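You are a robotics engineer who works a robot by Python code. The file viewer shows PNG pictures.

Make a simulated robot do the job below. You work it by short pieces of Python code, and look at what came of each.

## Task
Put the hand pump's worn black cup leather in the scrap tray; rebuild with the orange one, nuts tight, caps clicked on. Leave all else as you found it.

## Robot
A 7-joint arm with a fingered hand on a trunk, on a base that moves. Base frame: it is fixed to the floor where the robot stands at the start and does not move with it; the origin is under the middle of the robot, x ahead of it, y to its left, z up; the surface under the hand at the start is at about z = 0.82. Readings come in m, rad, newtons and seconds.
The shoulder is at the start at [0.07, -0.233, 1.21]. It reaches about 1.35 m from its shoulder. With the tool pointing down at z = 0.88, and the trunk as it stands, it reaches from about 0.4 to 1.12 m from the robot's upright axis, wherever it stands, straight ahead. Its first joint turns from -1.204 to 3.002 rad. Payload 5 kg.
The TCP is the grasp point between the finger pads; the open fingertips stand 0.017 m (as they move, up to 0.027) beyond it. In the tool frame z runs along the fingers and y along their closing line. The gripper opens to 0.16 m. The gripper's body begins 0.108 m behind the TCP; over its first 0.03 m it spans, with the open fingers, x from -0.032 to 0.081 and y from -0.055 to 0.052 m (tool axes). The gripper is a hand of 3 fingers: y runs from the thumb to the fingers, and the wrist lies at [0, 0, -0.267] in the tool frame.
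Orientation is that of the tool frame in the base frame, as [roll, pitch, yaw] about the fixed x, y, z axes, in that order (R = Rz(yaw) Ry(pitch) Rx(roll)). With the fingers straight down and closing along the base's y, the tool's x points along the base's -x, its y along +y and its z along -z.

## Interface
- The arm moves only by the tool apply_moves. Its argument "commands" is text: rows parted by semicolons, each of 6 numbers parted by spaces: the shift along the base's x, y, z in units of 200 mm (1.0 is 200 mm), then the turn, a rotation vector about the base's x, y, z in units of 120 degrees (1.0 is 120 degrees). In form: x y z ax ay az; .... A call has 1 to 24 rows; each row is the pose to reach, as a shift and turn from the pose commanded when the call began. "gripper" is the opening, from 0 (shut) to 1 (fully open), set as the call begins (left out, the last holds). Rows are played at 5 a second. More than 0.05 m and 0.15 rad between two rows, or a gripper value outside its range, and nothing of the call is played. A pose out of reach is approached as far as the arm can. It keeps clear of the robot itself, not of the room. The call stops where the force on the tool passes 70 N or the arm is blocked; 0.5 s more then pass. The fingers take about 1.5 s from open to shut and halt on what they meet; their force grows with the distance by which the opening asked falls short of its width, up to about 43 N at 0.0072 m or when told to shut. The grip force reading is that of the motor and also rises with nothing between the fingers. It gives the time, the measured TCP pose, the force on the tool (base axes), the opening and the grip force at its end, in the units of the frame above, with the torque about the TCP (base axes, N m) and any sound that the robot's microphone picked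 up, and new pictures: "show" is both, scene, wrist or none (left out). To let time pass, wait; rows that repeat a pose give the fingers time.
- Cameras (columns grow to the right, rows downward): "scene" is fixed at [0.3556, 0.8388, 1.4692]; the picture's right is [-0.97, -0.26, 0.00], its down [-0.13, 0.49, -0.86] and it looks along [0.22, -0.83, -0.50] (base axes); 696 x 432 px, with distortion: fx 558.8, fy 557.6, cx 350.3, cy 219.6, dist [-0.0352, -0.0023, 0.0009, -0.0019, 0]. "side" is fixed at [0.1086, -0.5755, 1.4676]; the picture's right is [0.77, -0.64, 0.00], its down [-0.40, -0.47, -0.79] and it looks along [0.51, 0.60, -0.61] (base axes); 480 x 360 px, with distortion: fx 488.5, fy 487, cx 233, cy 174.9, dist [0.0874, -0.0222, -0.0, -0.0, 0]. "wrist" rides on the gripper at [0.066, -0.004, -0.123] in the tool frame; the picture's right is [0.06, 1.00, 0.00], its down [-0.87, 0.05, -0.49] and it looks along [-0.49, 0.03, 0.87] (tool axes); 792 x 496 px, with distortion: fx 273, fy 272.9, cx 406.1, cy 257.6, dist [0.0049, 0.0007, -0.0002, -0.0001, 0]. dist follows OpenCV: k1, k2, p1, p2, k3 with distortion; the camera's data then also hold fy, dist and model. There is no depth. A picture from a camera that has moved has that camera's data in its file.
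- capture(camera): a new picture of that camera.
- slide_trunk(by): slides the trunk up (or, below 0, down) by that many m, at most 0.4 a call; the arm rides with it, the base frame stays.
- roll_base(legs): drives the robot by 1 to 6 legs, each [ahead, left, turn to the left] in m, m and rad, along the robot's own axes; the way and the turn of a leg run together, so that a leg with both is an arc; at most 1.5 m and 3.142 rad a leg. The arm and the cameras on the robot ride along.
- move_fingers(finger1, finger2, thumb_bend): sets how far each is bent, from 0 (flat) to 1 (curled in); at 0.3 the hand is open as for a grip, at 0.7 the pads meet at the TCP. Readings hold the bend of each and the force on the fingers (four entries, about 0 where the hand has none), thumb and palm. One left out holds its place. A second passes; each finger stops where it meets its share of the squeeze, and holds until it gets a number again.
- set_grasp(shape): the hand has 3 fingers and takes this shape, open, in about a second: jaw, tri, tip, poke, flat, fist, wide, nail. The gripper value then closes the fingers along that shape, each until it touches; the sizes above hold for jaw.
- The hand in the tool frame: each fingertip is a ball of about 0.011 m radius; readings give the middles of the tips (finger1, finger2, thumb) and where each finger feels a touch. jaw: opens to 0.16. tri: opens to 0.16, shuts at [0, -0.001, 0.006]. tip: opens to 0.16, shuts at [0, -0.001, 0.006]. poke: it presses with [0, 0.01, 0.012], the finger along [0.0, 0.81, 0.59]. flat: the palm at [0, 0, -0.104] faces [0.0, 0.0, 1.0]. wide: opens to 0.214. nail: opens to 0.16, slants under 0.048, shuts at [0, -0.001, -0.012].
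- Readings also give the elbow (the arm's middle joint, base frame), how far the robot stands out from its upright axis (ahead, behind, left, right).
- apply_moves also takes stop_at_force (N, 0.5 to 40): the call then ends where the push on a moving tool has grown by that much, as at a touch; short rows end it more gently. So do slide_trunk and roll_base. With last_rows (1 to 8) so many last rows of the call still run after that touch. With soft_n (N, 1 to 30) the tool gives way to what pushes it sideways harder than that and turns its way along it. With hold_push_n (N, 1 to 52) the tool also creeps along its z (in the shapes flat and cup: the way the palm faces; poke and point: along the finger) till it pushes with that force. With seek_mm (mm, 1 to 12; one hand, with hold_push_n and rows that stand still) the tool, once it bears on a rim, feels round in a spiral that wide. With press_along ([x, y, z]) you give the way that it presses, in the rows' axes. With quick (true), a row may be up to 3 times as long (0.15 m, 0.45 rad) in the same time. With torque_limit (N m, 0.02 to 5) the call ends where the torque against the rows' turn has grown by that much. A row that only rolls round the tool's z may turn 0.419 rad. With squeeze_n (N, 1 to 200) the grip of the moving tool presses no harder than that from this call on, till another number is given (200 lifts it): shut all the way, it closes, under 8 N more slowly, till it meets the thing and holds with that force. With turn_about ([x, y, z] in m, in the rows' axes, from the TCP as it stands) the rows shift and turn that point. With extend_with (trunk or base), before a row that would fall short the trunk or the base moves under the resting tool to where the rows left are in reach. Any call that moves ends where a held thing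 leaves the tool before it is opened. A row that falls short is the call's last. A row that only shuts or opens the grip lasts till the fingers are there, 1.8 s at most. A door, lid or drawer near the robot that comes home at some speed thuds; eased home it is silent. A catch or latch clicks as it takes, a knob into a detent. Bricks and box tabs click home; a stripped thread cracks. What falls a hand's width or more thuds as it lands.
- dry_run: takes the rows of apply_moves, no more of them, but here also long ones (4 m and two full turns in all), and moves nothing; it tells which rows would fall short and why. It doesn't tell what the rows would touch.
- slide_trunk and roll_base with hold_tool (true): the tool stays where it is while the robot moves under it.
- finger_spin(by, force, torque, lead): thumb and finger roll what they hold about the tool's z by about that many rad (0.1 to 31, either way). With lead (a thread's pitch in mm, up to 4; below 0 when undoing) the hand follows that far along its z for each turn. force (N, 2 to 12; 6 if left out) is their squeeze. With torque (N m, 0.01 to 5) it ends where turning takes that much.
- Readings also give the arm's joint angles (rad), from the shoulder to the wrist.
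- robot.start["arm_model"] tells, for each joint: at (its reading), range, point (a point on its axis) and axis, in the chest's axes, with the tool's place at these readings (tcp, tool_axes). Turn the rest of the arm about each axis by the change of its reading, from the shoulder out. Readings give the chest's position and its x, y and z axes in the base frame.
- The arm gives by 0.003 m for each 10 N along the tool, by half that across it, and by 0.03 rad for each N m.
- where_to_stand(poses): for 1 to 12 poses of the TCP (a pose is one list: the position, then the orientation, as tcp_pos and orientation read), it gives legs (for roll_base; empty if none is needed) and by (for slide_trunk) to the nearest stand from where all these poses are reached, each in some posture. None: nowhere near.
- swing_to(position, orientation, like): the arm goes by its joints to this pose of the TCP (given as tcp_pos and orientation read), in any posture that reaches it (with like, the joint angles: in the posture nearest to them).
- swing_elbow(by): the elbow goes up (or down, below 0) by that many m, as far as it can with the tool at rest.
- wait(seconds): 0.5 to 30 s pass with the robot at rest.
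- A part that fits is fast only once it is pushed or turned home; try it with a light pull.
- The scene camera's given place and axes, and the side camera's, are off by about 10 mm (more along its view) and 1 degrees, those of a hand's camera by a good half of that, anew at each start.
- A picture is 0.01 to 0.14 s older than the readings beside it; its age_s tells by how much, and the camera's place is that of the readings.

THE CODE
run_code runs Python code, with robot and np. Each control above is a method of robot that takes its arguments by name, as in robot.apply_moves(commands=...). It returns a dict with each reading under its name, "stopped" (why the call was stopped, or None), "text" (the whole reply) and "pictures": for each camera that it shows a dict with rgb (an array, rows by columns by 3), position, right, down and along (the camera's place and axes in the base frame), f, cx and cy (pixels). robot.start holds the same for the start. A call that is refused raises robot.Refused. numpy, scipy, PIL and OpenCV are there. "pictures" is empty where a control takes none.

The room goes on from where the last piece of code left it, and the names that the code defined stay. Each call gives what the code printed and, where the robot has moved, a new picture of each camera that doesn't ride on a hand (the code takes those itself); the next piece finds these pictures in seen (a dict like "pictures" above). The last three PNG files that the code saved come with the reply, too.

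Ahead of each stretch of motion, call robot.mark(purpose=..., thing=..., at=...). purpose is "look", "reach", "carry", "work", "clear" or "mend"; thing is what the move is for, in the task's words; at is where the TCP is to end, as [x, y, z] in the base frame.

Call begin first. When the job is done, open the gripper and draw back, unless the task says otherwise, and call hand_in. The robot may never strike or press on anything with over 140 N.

Request:
begin()

```text
The code runs in /workdir/runs/start0.
t: 0.0
tcp_pos: [0.5835, 0.0333, 1.2101]
orientation: [3.14, -0.001, 3.141]
force: [-0.2, -0.3, 0.8]
ft_torque: [0.02, -0.02, -0.01]
opening: 0.1599
finger_force: 0.0
shape: jaw
bend: [0.3, 0.3, 0.3]
finger forces: [0.0, 0.0, 0.0, 0.1, 0.1, 0.0]
fingertips: [[0.0141, 0.0901, 0.0069], [-0.0152, 0.0901, 0.0068], [0.0, -0.0922, 0.005]]
joint angles: [2.32, 0.346, -1.691, 1.958, -1.426, 0.7, 1.62]
elbow: [0.472, -0.3885, 1.5762]
trunk travel left (down, up): [-0.6, 0.34]
robot x, y, heading: [-0.0027, 0.0017, -0.003]
stands out: [0.638, 0.28, 0.28, 0.467]
chest position: [0.0052, -0.0019, 1.209]
chest axes: [[1.0, 0.0, -0.0039], [0.0, 1.0, 0.0024], [0.0039, -0.0024, 1.0]]
at 0 s; pictures: scene, side
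```

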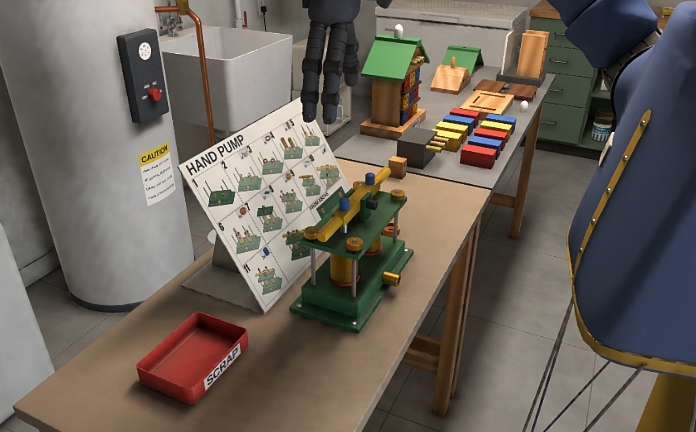

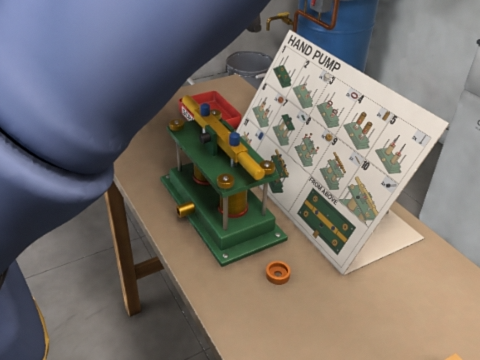

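```python
from PIL import Image
import cv2
print(robot.start.keys())
print(robot.start['arm_model'])
P={}
for c in ['scene','side','wrist']:
    r=robot.capture(camera=c)
    P[c]=r['pictures'][c]
    print({k:v for k,v in P[c].items() if k!='rgb'})
def save(p,name,box=None,s=3):
    im=Image.fromarray(p['rgb'] if isinstance(p,dict) else p)
    if box: im=im.crop(box)
    im=im.resize((int(im.width*s),int(im.height*s)),Image.LANCZOS); im.save(name)
save(P['scene'],'a.png',(170,90,430,350),4)
save(P['side'],'b.png',(150,20,460,300),4)
save(P['wrist'],'c.png',None,2)
```

```text
dict_keys(['stopped', 'text', 't', 'tcp_pos', 'orientation', 'force', 'ft_torque', 'opening', 'finger_force', 'shape', 'bend', 'finger forces', 'fingertips', 'joint angles', 'elbow', 'trunk travel left (down, up)', 'robot x, y, heading', 'stands out', 'chest position', 'chest axes', 'pictures', 'arm_model'])
{'at': [2.31937, 0.34575, -1.69122, 1.95826, -1.42646, 0.69935, 1.62054], 'range': [[-1.15192, 2.96706], [-0.40143, 2.56563], [-2.56563, 2.56563], [0.03491, 2.51327], [-1.46608, 1.46608], [-2.00713, 2.00713], [-3.00197, 3.00197]], 'point': [[0.0652, -0.1424, 0.0011], [0.0652, -0.2303, 0.0013], [0.1809, -0.2872, 0.1098], [0.4633, -0.3846, 0.3682], [0.5106, 0.0379, 0.3445], [0.5716, 0.0407, 0.2728], [0.572, 0.0405, 0.2178]], 'axis': [[0.0, -1.0, 0.0024], [0.6834, -0.0017, -0.73], [0.6868, -0.3374, 0.6438], [-0.6488, 0.1148, 0.7523], [0.7597, 0.0406, 0.649], [-0.0499, 0.9987, -0.0042], [0.0071, -0.0038, -1.0]], 'slides': [False, False, False, False, False, False, False], 'tcp': [0.5735, 0.0397, 0.0061], 'tool_axes': [[-1.0, -0.0002, -0.0071], [-0.0002, 1.0, -0.0038], [0.0071, -0.0038, -1.0]]}
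{'position': array([0.3556, 0.8388, 1.4692]), 'right': array([-0.9666, -0.2564,  0.    ]), 'down': array([-0.1293,  0.4873, -0.8636]), 'along': array([ 0.2214, -0.8347, -0.5042]), 'f': 558.8, 'cx': 350.3, 'cy': 219.6, 'fy': 557.6, 'dist': array([-0.0352, -0.0023,  0.0009, -0.0019,  0.    ]), 'model': 'radial', 'age_s': 0.108}
{'position': array([ 0.1086, -0.5755,  1.4676]), 'right': array([ 0.7655, -0.6434,  0.    ]), 'down': array([-0.3952, -0.4703, -0.7891]), 'along': array([ 0.5077,  0.6041, -0.6143]), 'f': 488.5, 'cx': 233.0, 'cy': 174.9, 'fy': 487.0, 'dist': array([ 0.0874, -0.0222, -0.    , -0.    ,  0.    ]), 'model': 'radial', 'age_s': 0.129}
{'position': array([0.5169, 0.0302, 1.3355]), 'right': array([-6.32e-02,  9.98e-01,  8.00e-04]), 'down': array([0.8696, 0.0547, 0.4907]), 'along': array([ 0.4896,  0.0317, -0.8714]), 'f': 273.0, 'cx': 406.1, 'cy': 257.6, 'fy': 272.9, 'dist': array([ 0.0049,  0.0007, -0.0002, -0.0001,  0.    ]), 'model': 'radial', 'age_s': 0.135}
at 0 s; pictures: a.png, b.png, c.png
```

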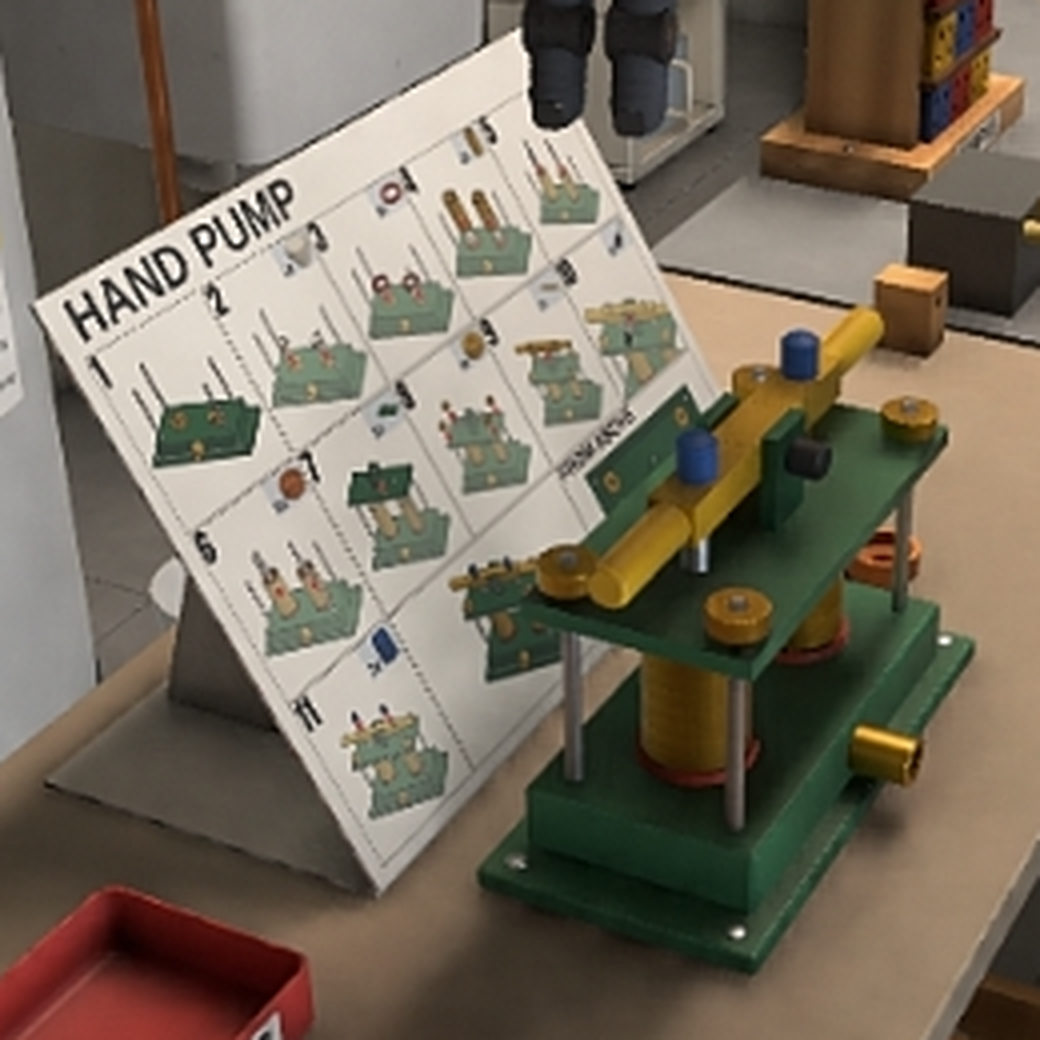

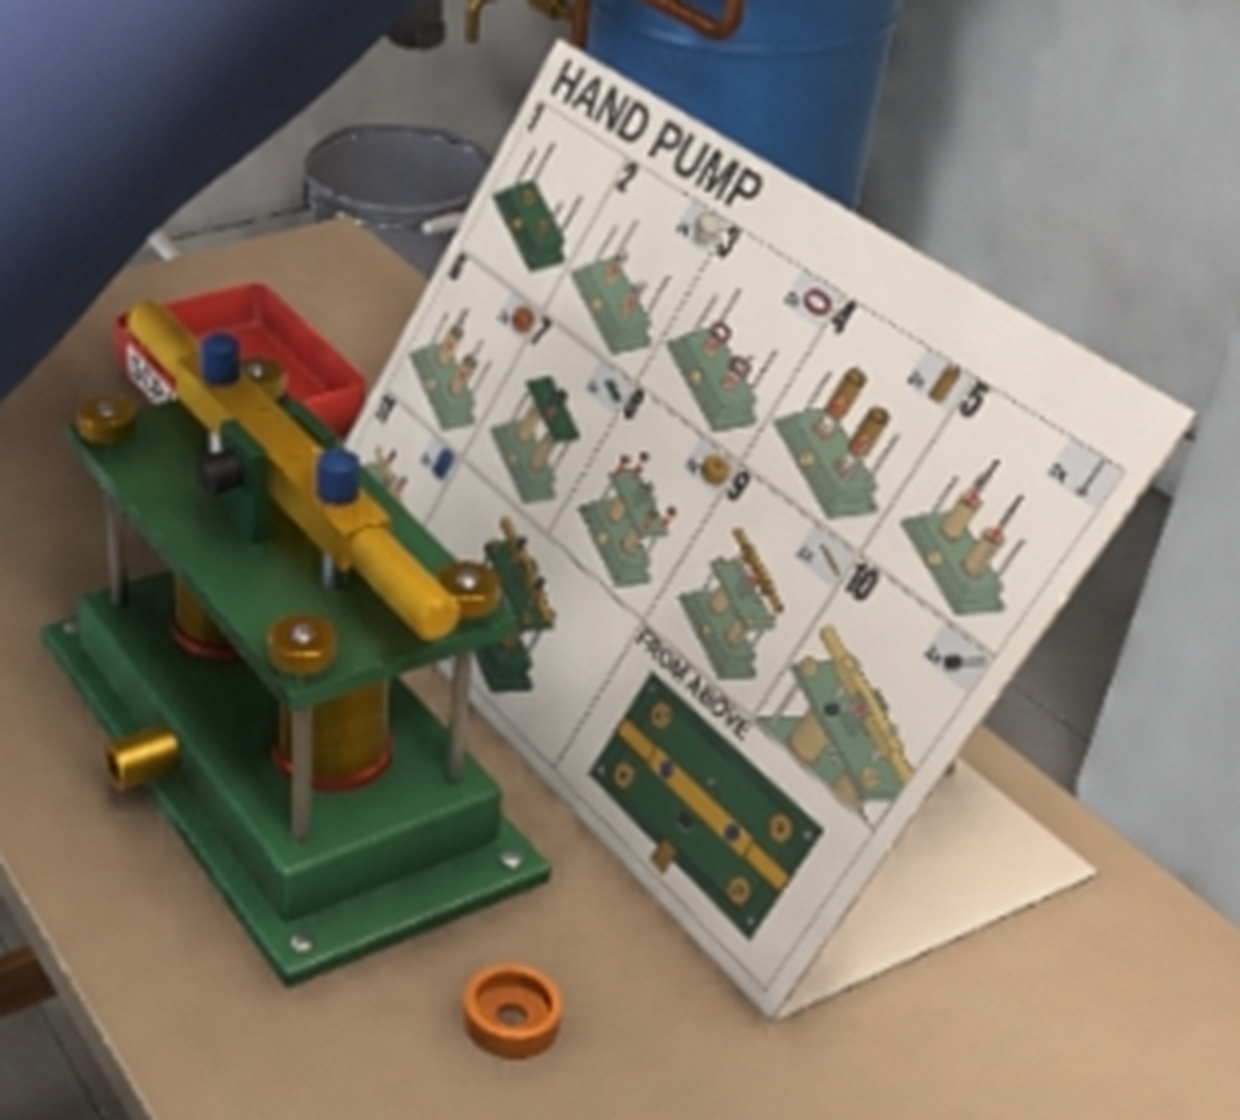

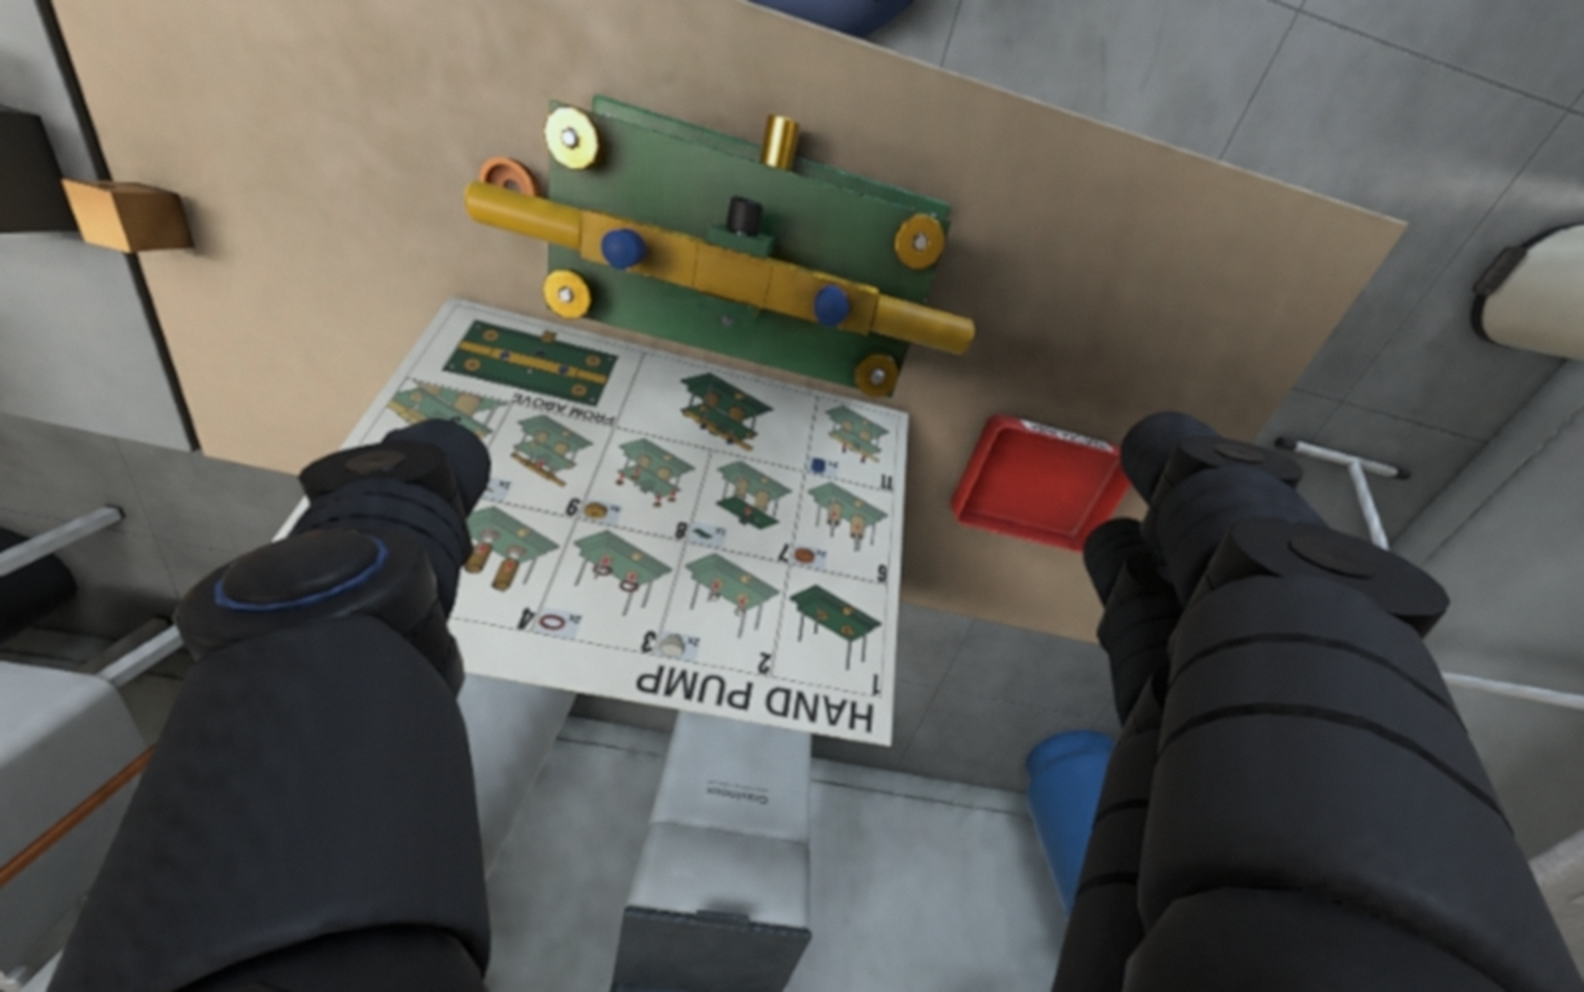

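```python
def avg(c,n=6):
    ims=[];p=None
    for i in range(n):
        p=robot.capture(camera=c)['pictures'][c]; ims.append(p['rgb'].astype(float))
    p=dict(p); p['rgb']=np.clip(np.mean(ims,0),0,255).astype(np.uint8); return p
for c in P: P[c]=avg(c)
P0=dict(P)
def rect(p,q,name,W=1600,H=1200):
    M=cv2.getPerspectiveTransform(np.float32(q),np.float32([[0,0],[W,0],[W,H],[0,H]]))
    Image.fromarray(cv2.warpPerspective(p['rgb'],M,(W,H),flags=cv2.INTER_LANCZOS4)).save(name)
rect(P['wrist'],[[445.5,372],[117,310],[226,149],[454,206]],'a.png')
rect(P['side'],[[289.5,30],[448.5,123],[343.5,274.5],[215,172]],'b.png')
rect(P['scene'],[[178.5,165],[301,97],[372,220],[264.5,313]],'c.png')
```

```text
at 0 s; pictures: a.png, b.png, c.png
```

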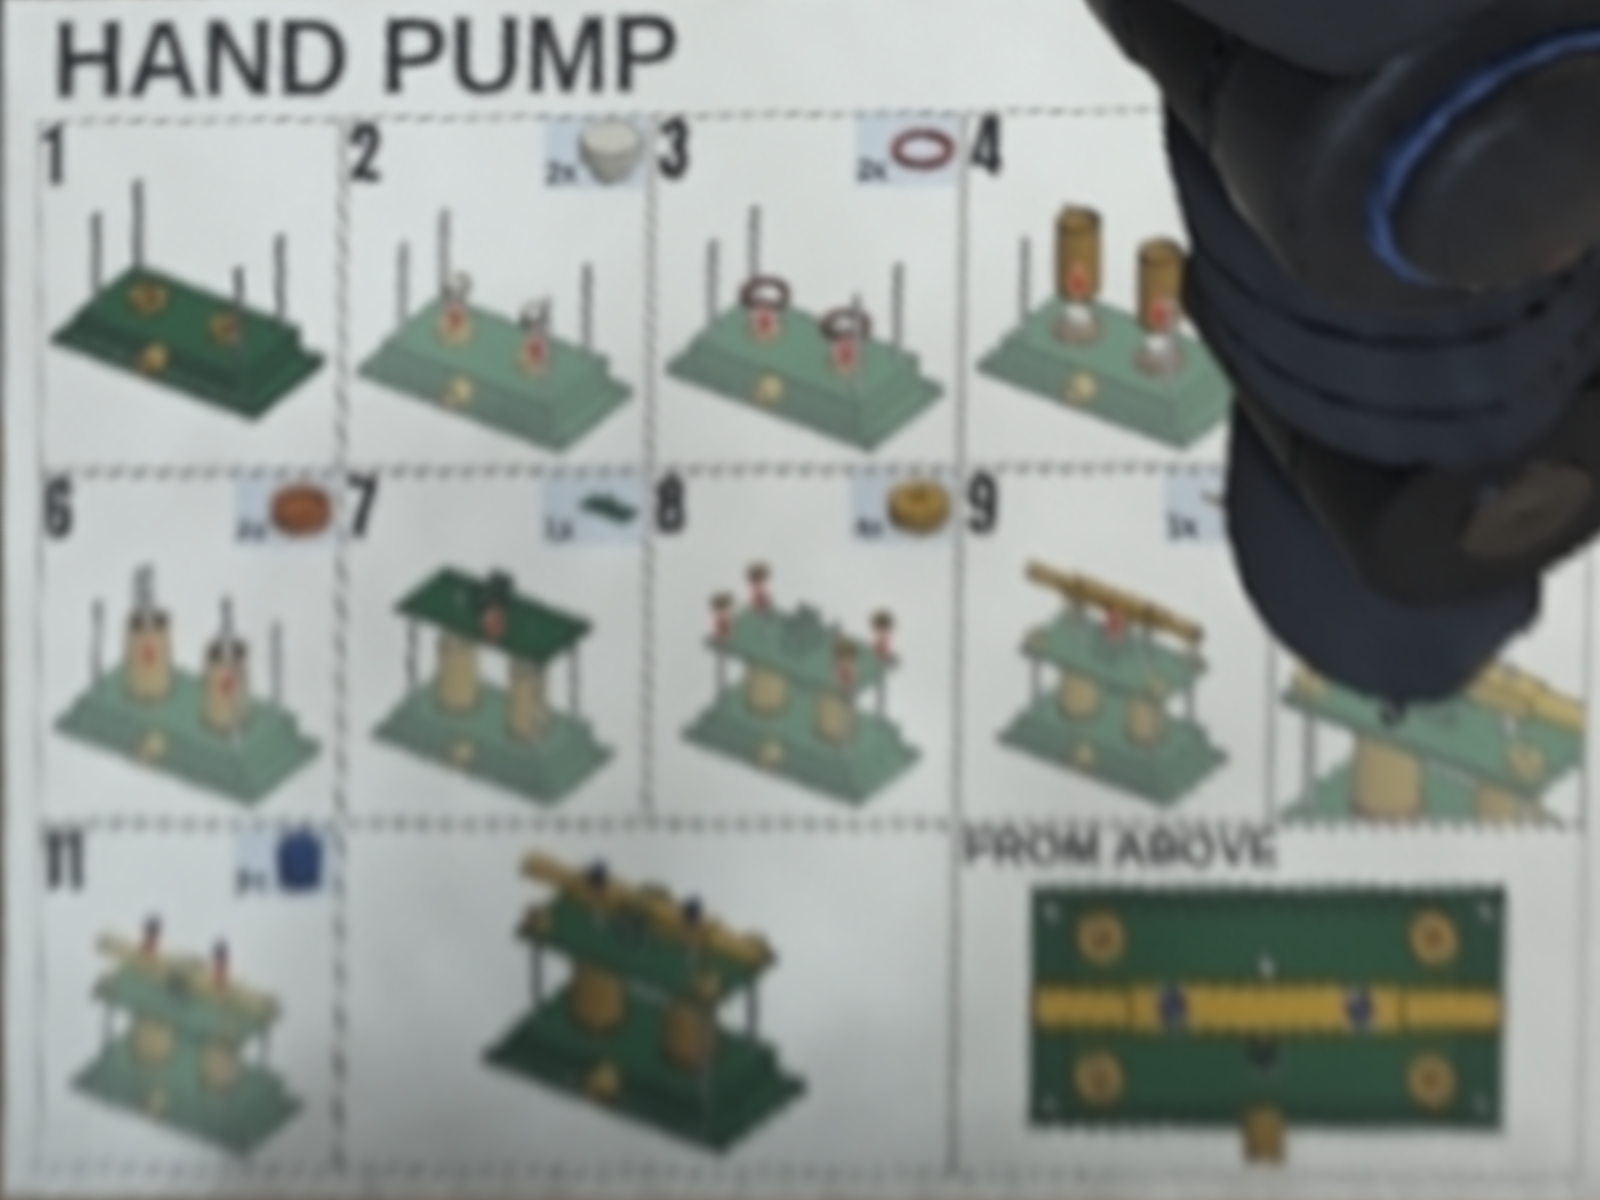

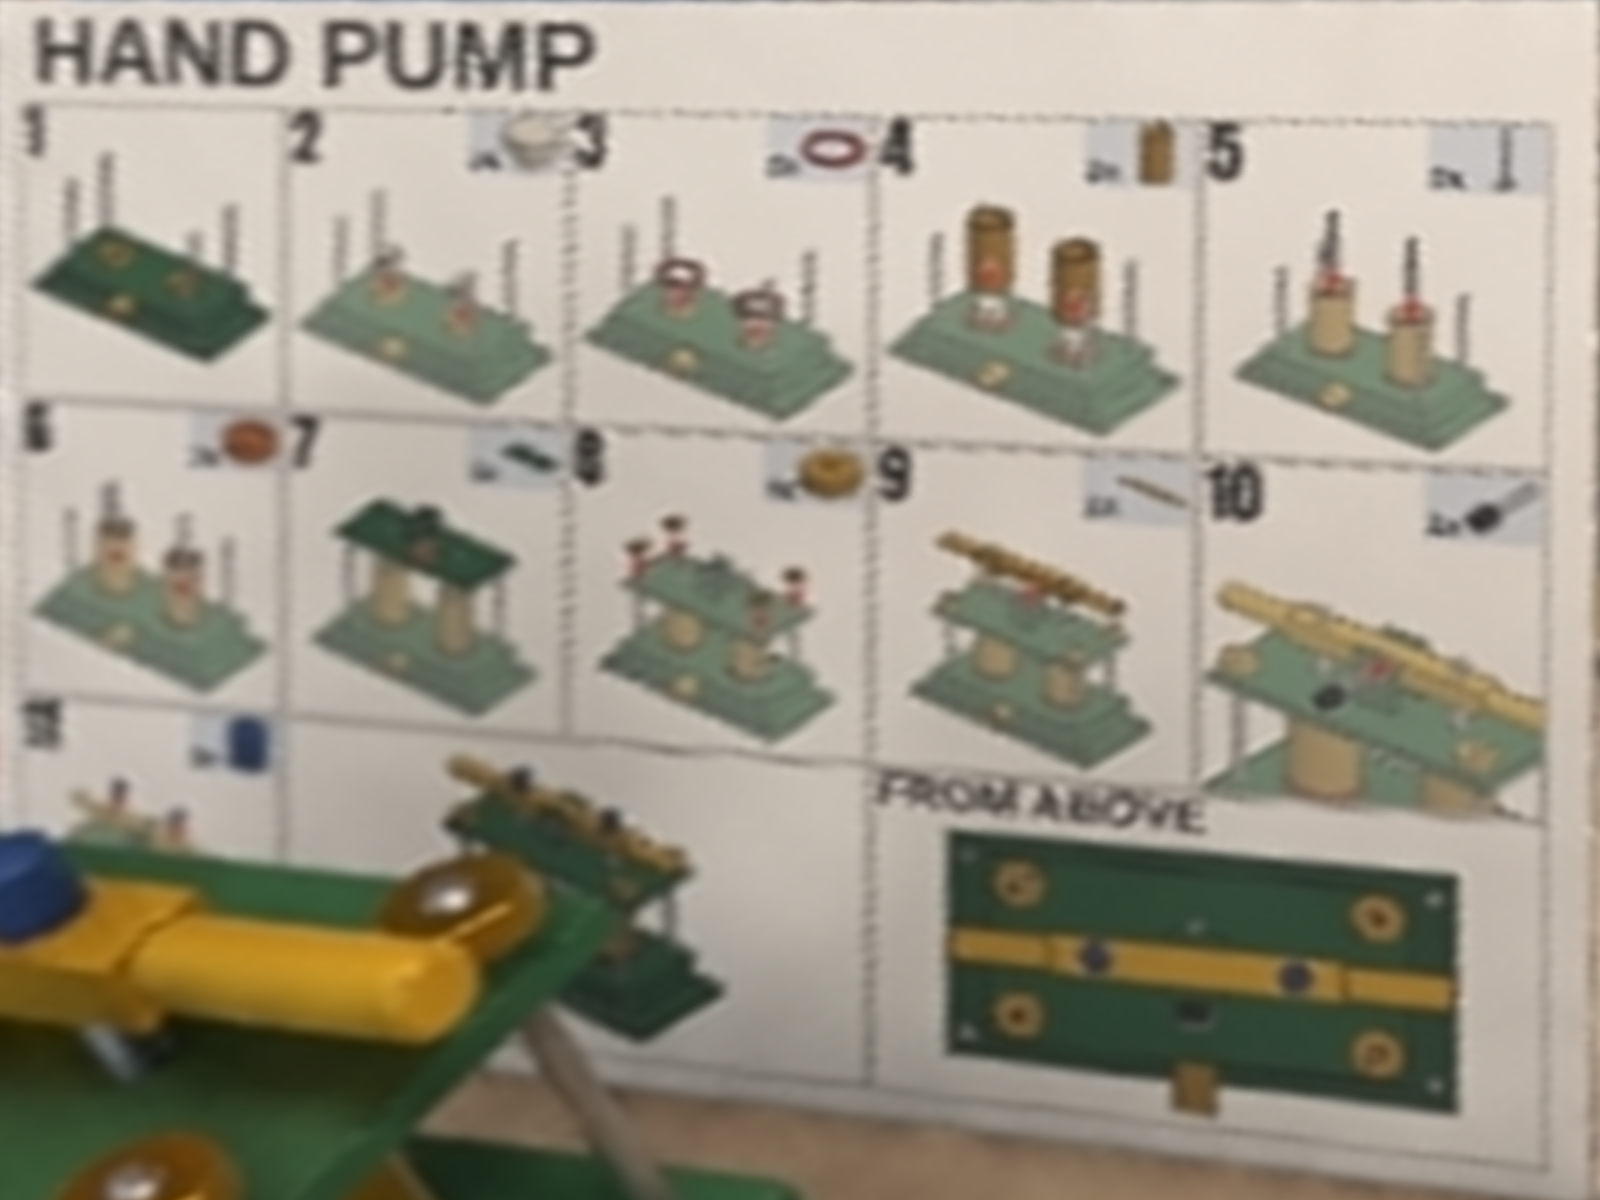

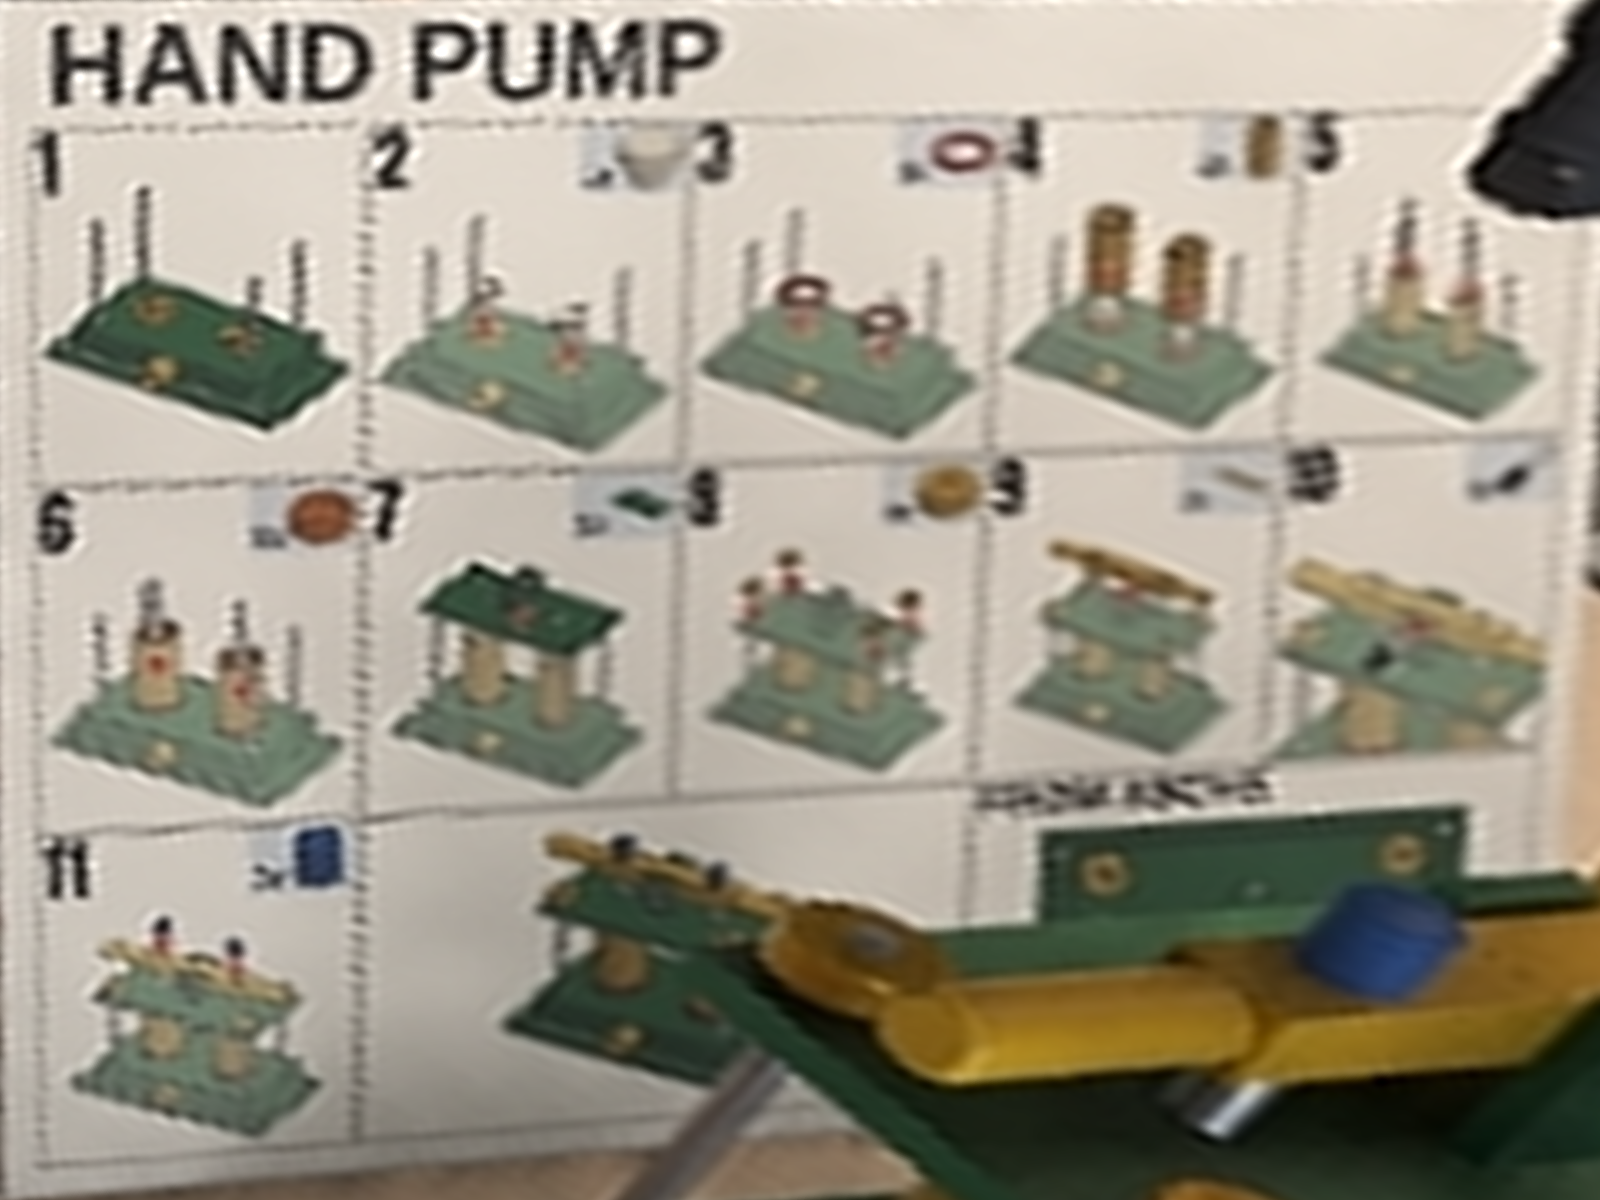

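```python
from PIL import ImageDraw
def grid(p,name,box,s=6,step=10,marks=None):
    im=Image.fromarray(p['rgb']).crop(box); im=im.resize((im.width*s,im.height*s),Image.BICUBIC)
    d=ImageDraw.Draw(im)
    for x in range((box[0]//step+1)*step,box[2],step):
        X=(x-box[0]+.5)*s; d.line([(X,0),(X,8)],fill=(255,255,0)); d.text((X-8,9),str(x),fill=(255,255,0))
        for y in range((box[1]//step+1)*step,box[3],step):
            Y=(y-box[1]+.5)*s; d.point([(X,Y),(X+1,Y),(X,Y+1),(X-1,Y),(X,Y-1)],fill=(0,255,255))
    for y in range((box[1]//step+1)*step,box[3],step):
        Y=(y-box[1]+.5)*s; d.line([(0,Y),(8,Y)],fill=(255,255,0)); d.text((10,Y-5),str(y),fill=(255,255,0))
    if marks is not None:
        for m in marks:
            X=(m[0]-box[0]+.5)*s;Y=(m[1]-box[1]+.5)*s
            d.ellipse([X-2,Y-2,X+2,Y+2],fill=(255,0,255))
    im.save(name)
grid(P['scene'],'a.png',(280,150,430,340),7)
grid(P['side'],'b.png',(150,85,310,295),7)
grid(P['wrist'],'c.png',(225,40,495,210),6)
```

```text
at 0 s; pictures: a.png, b.png, c.png
```

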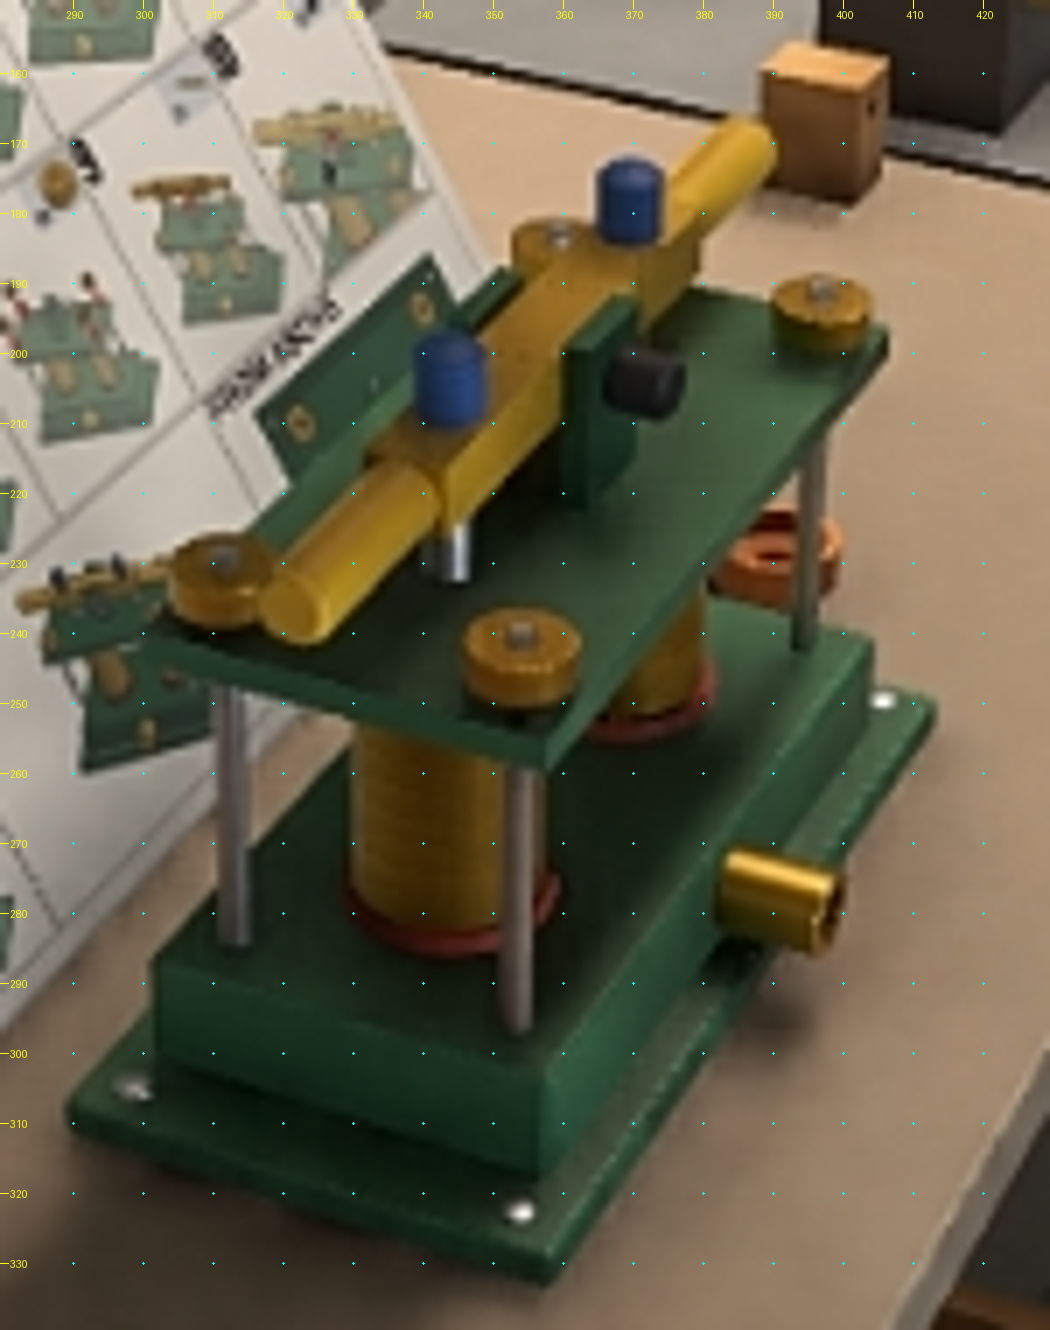

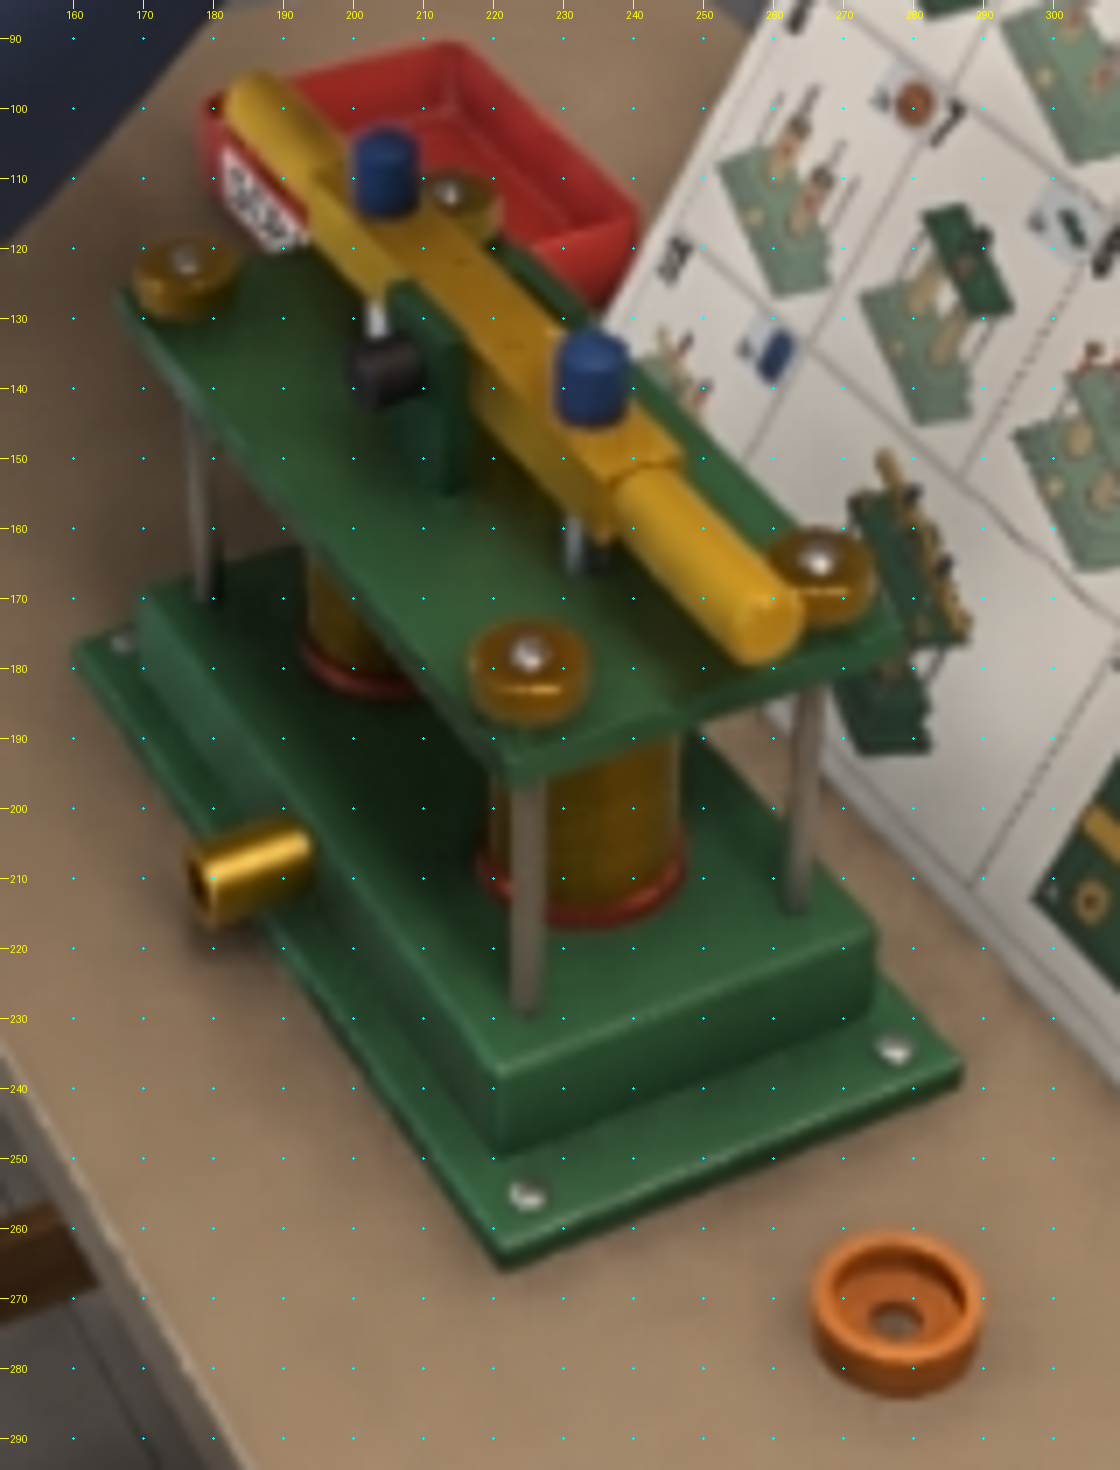

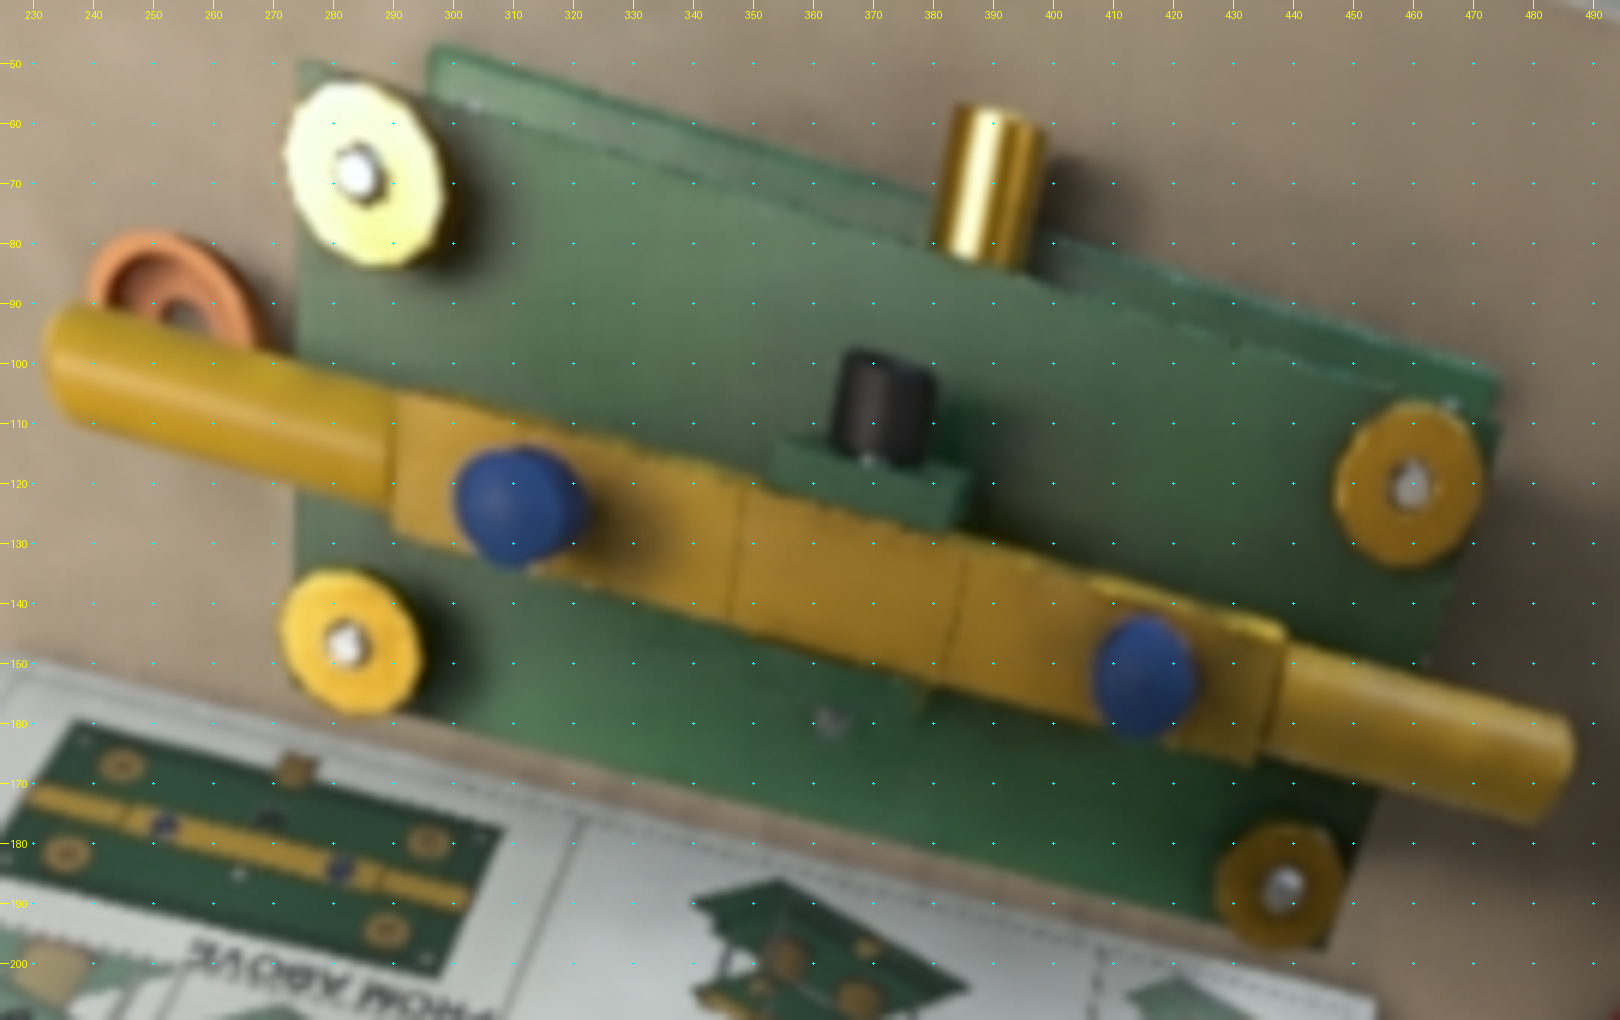

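```python
grid(P['scene'],'a.png',(170,60,380,200),6)
grid(P['scene'],'b.png',(0,250,300,432),5)
grid(P['wrist'],'c.png',(430,90,720,390),4)
```

```text
at 0 s; pictures: a.png, b.png, c.png
```

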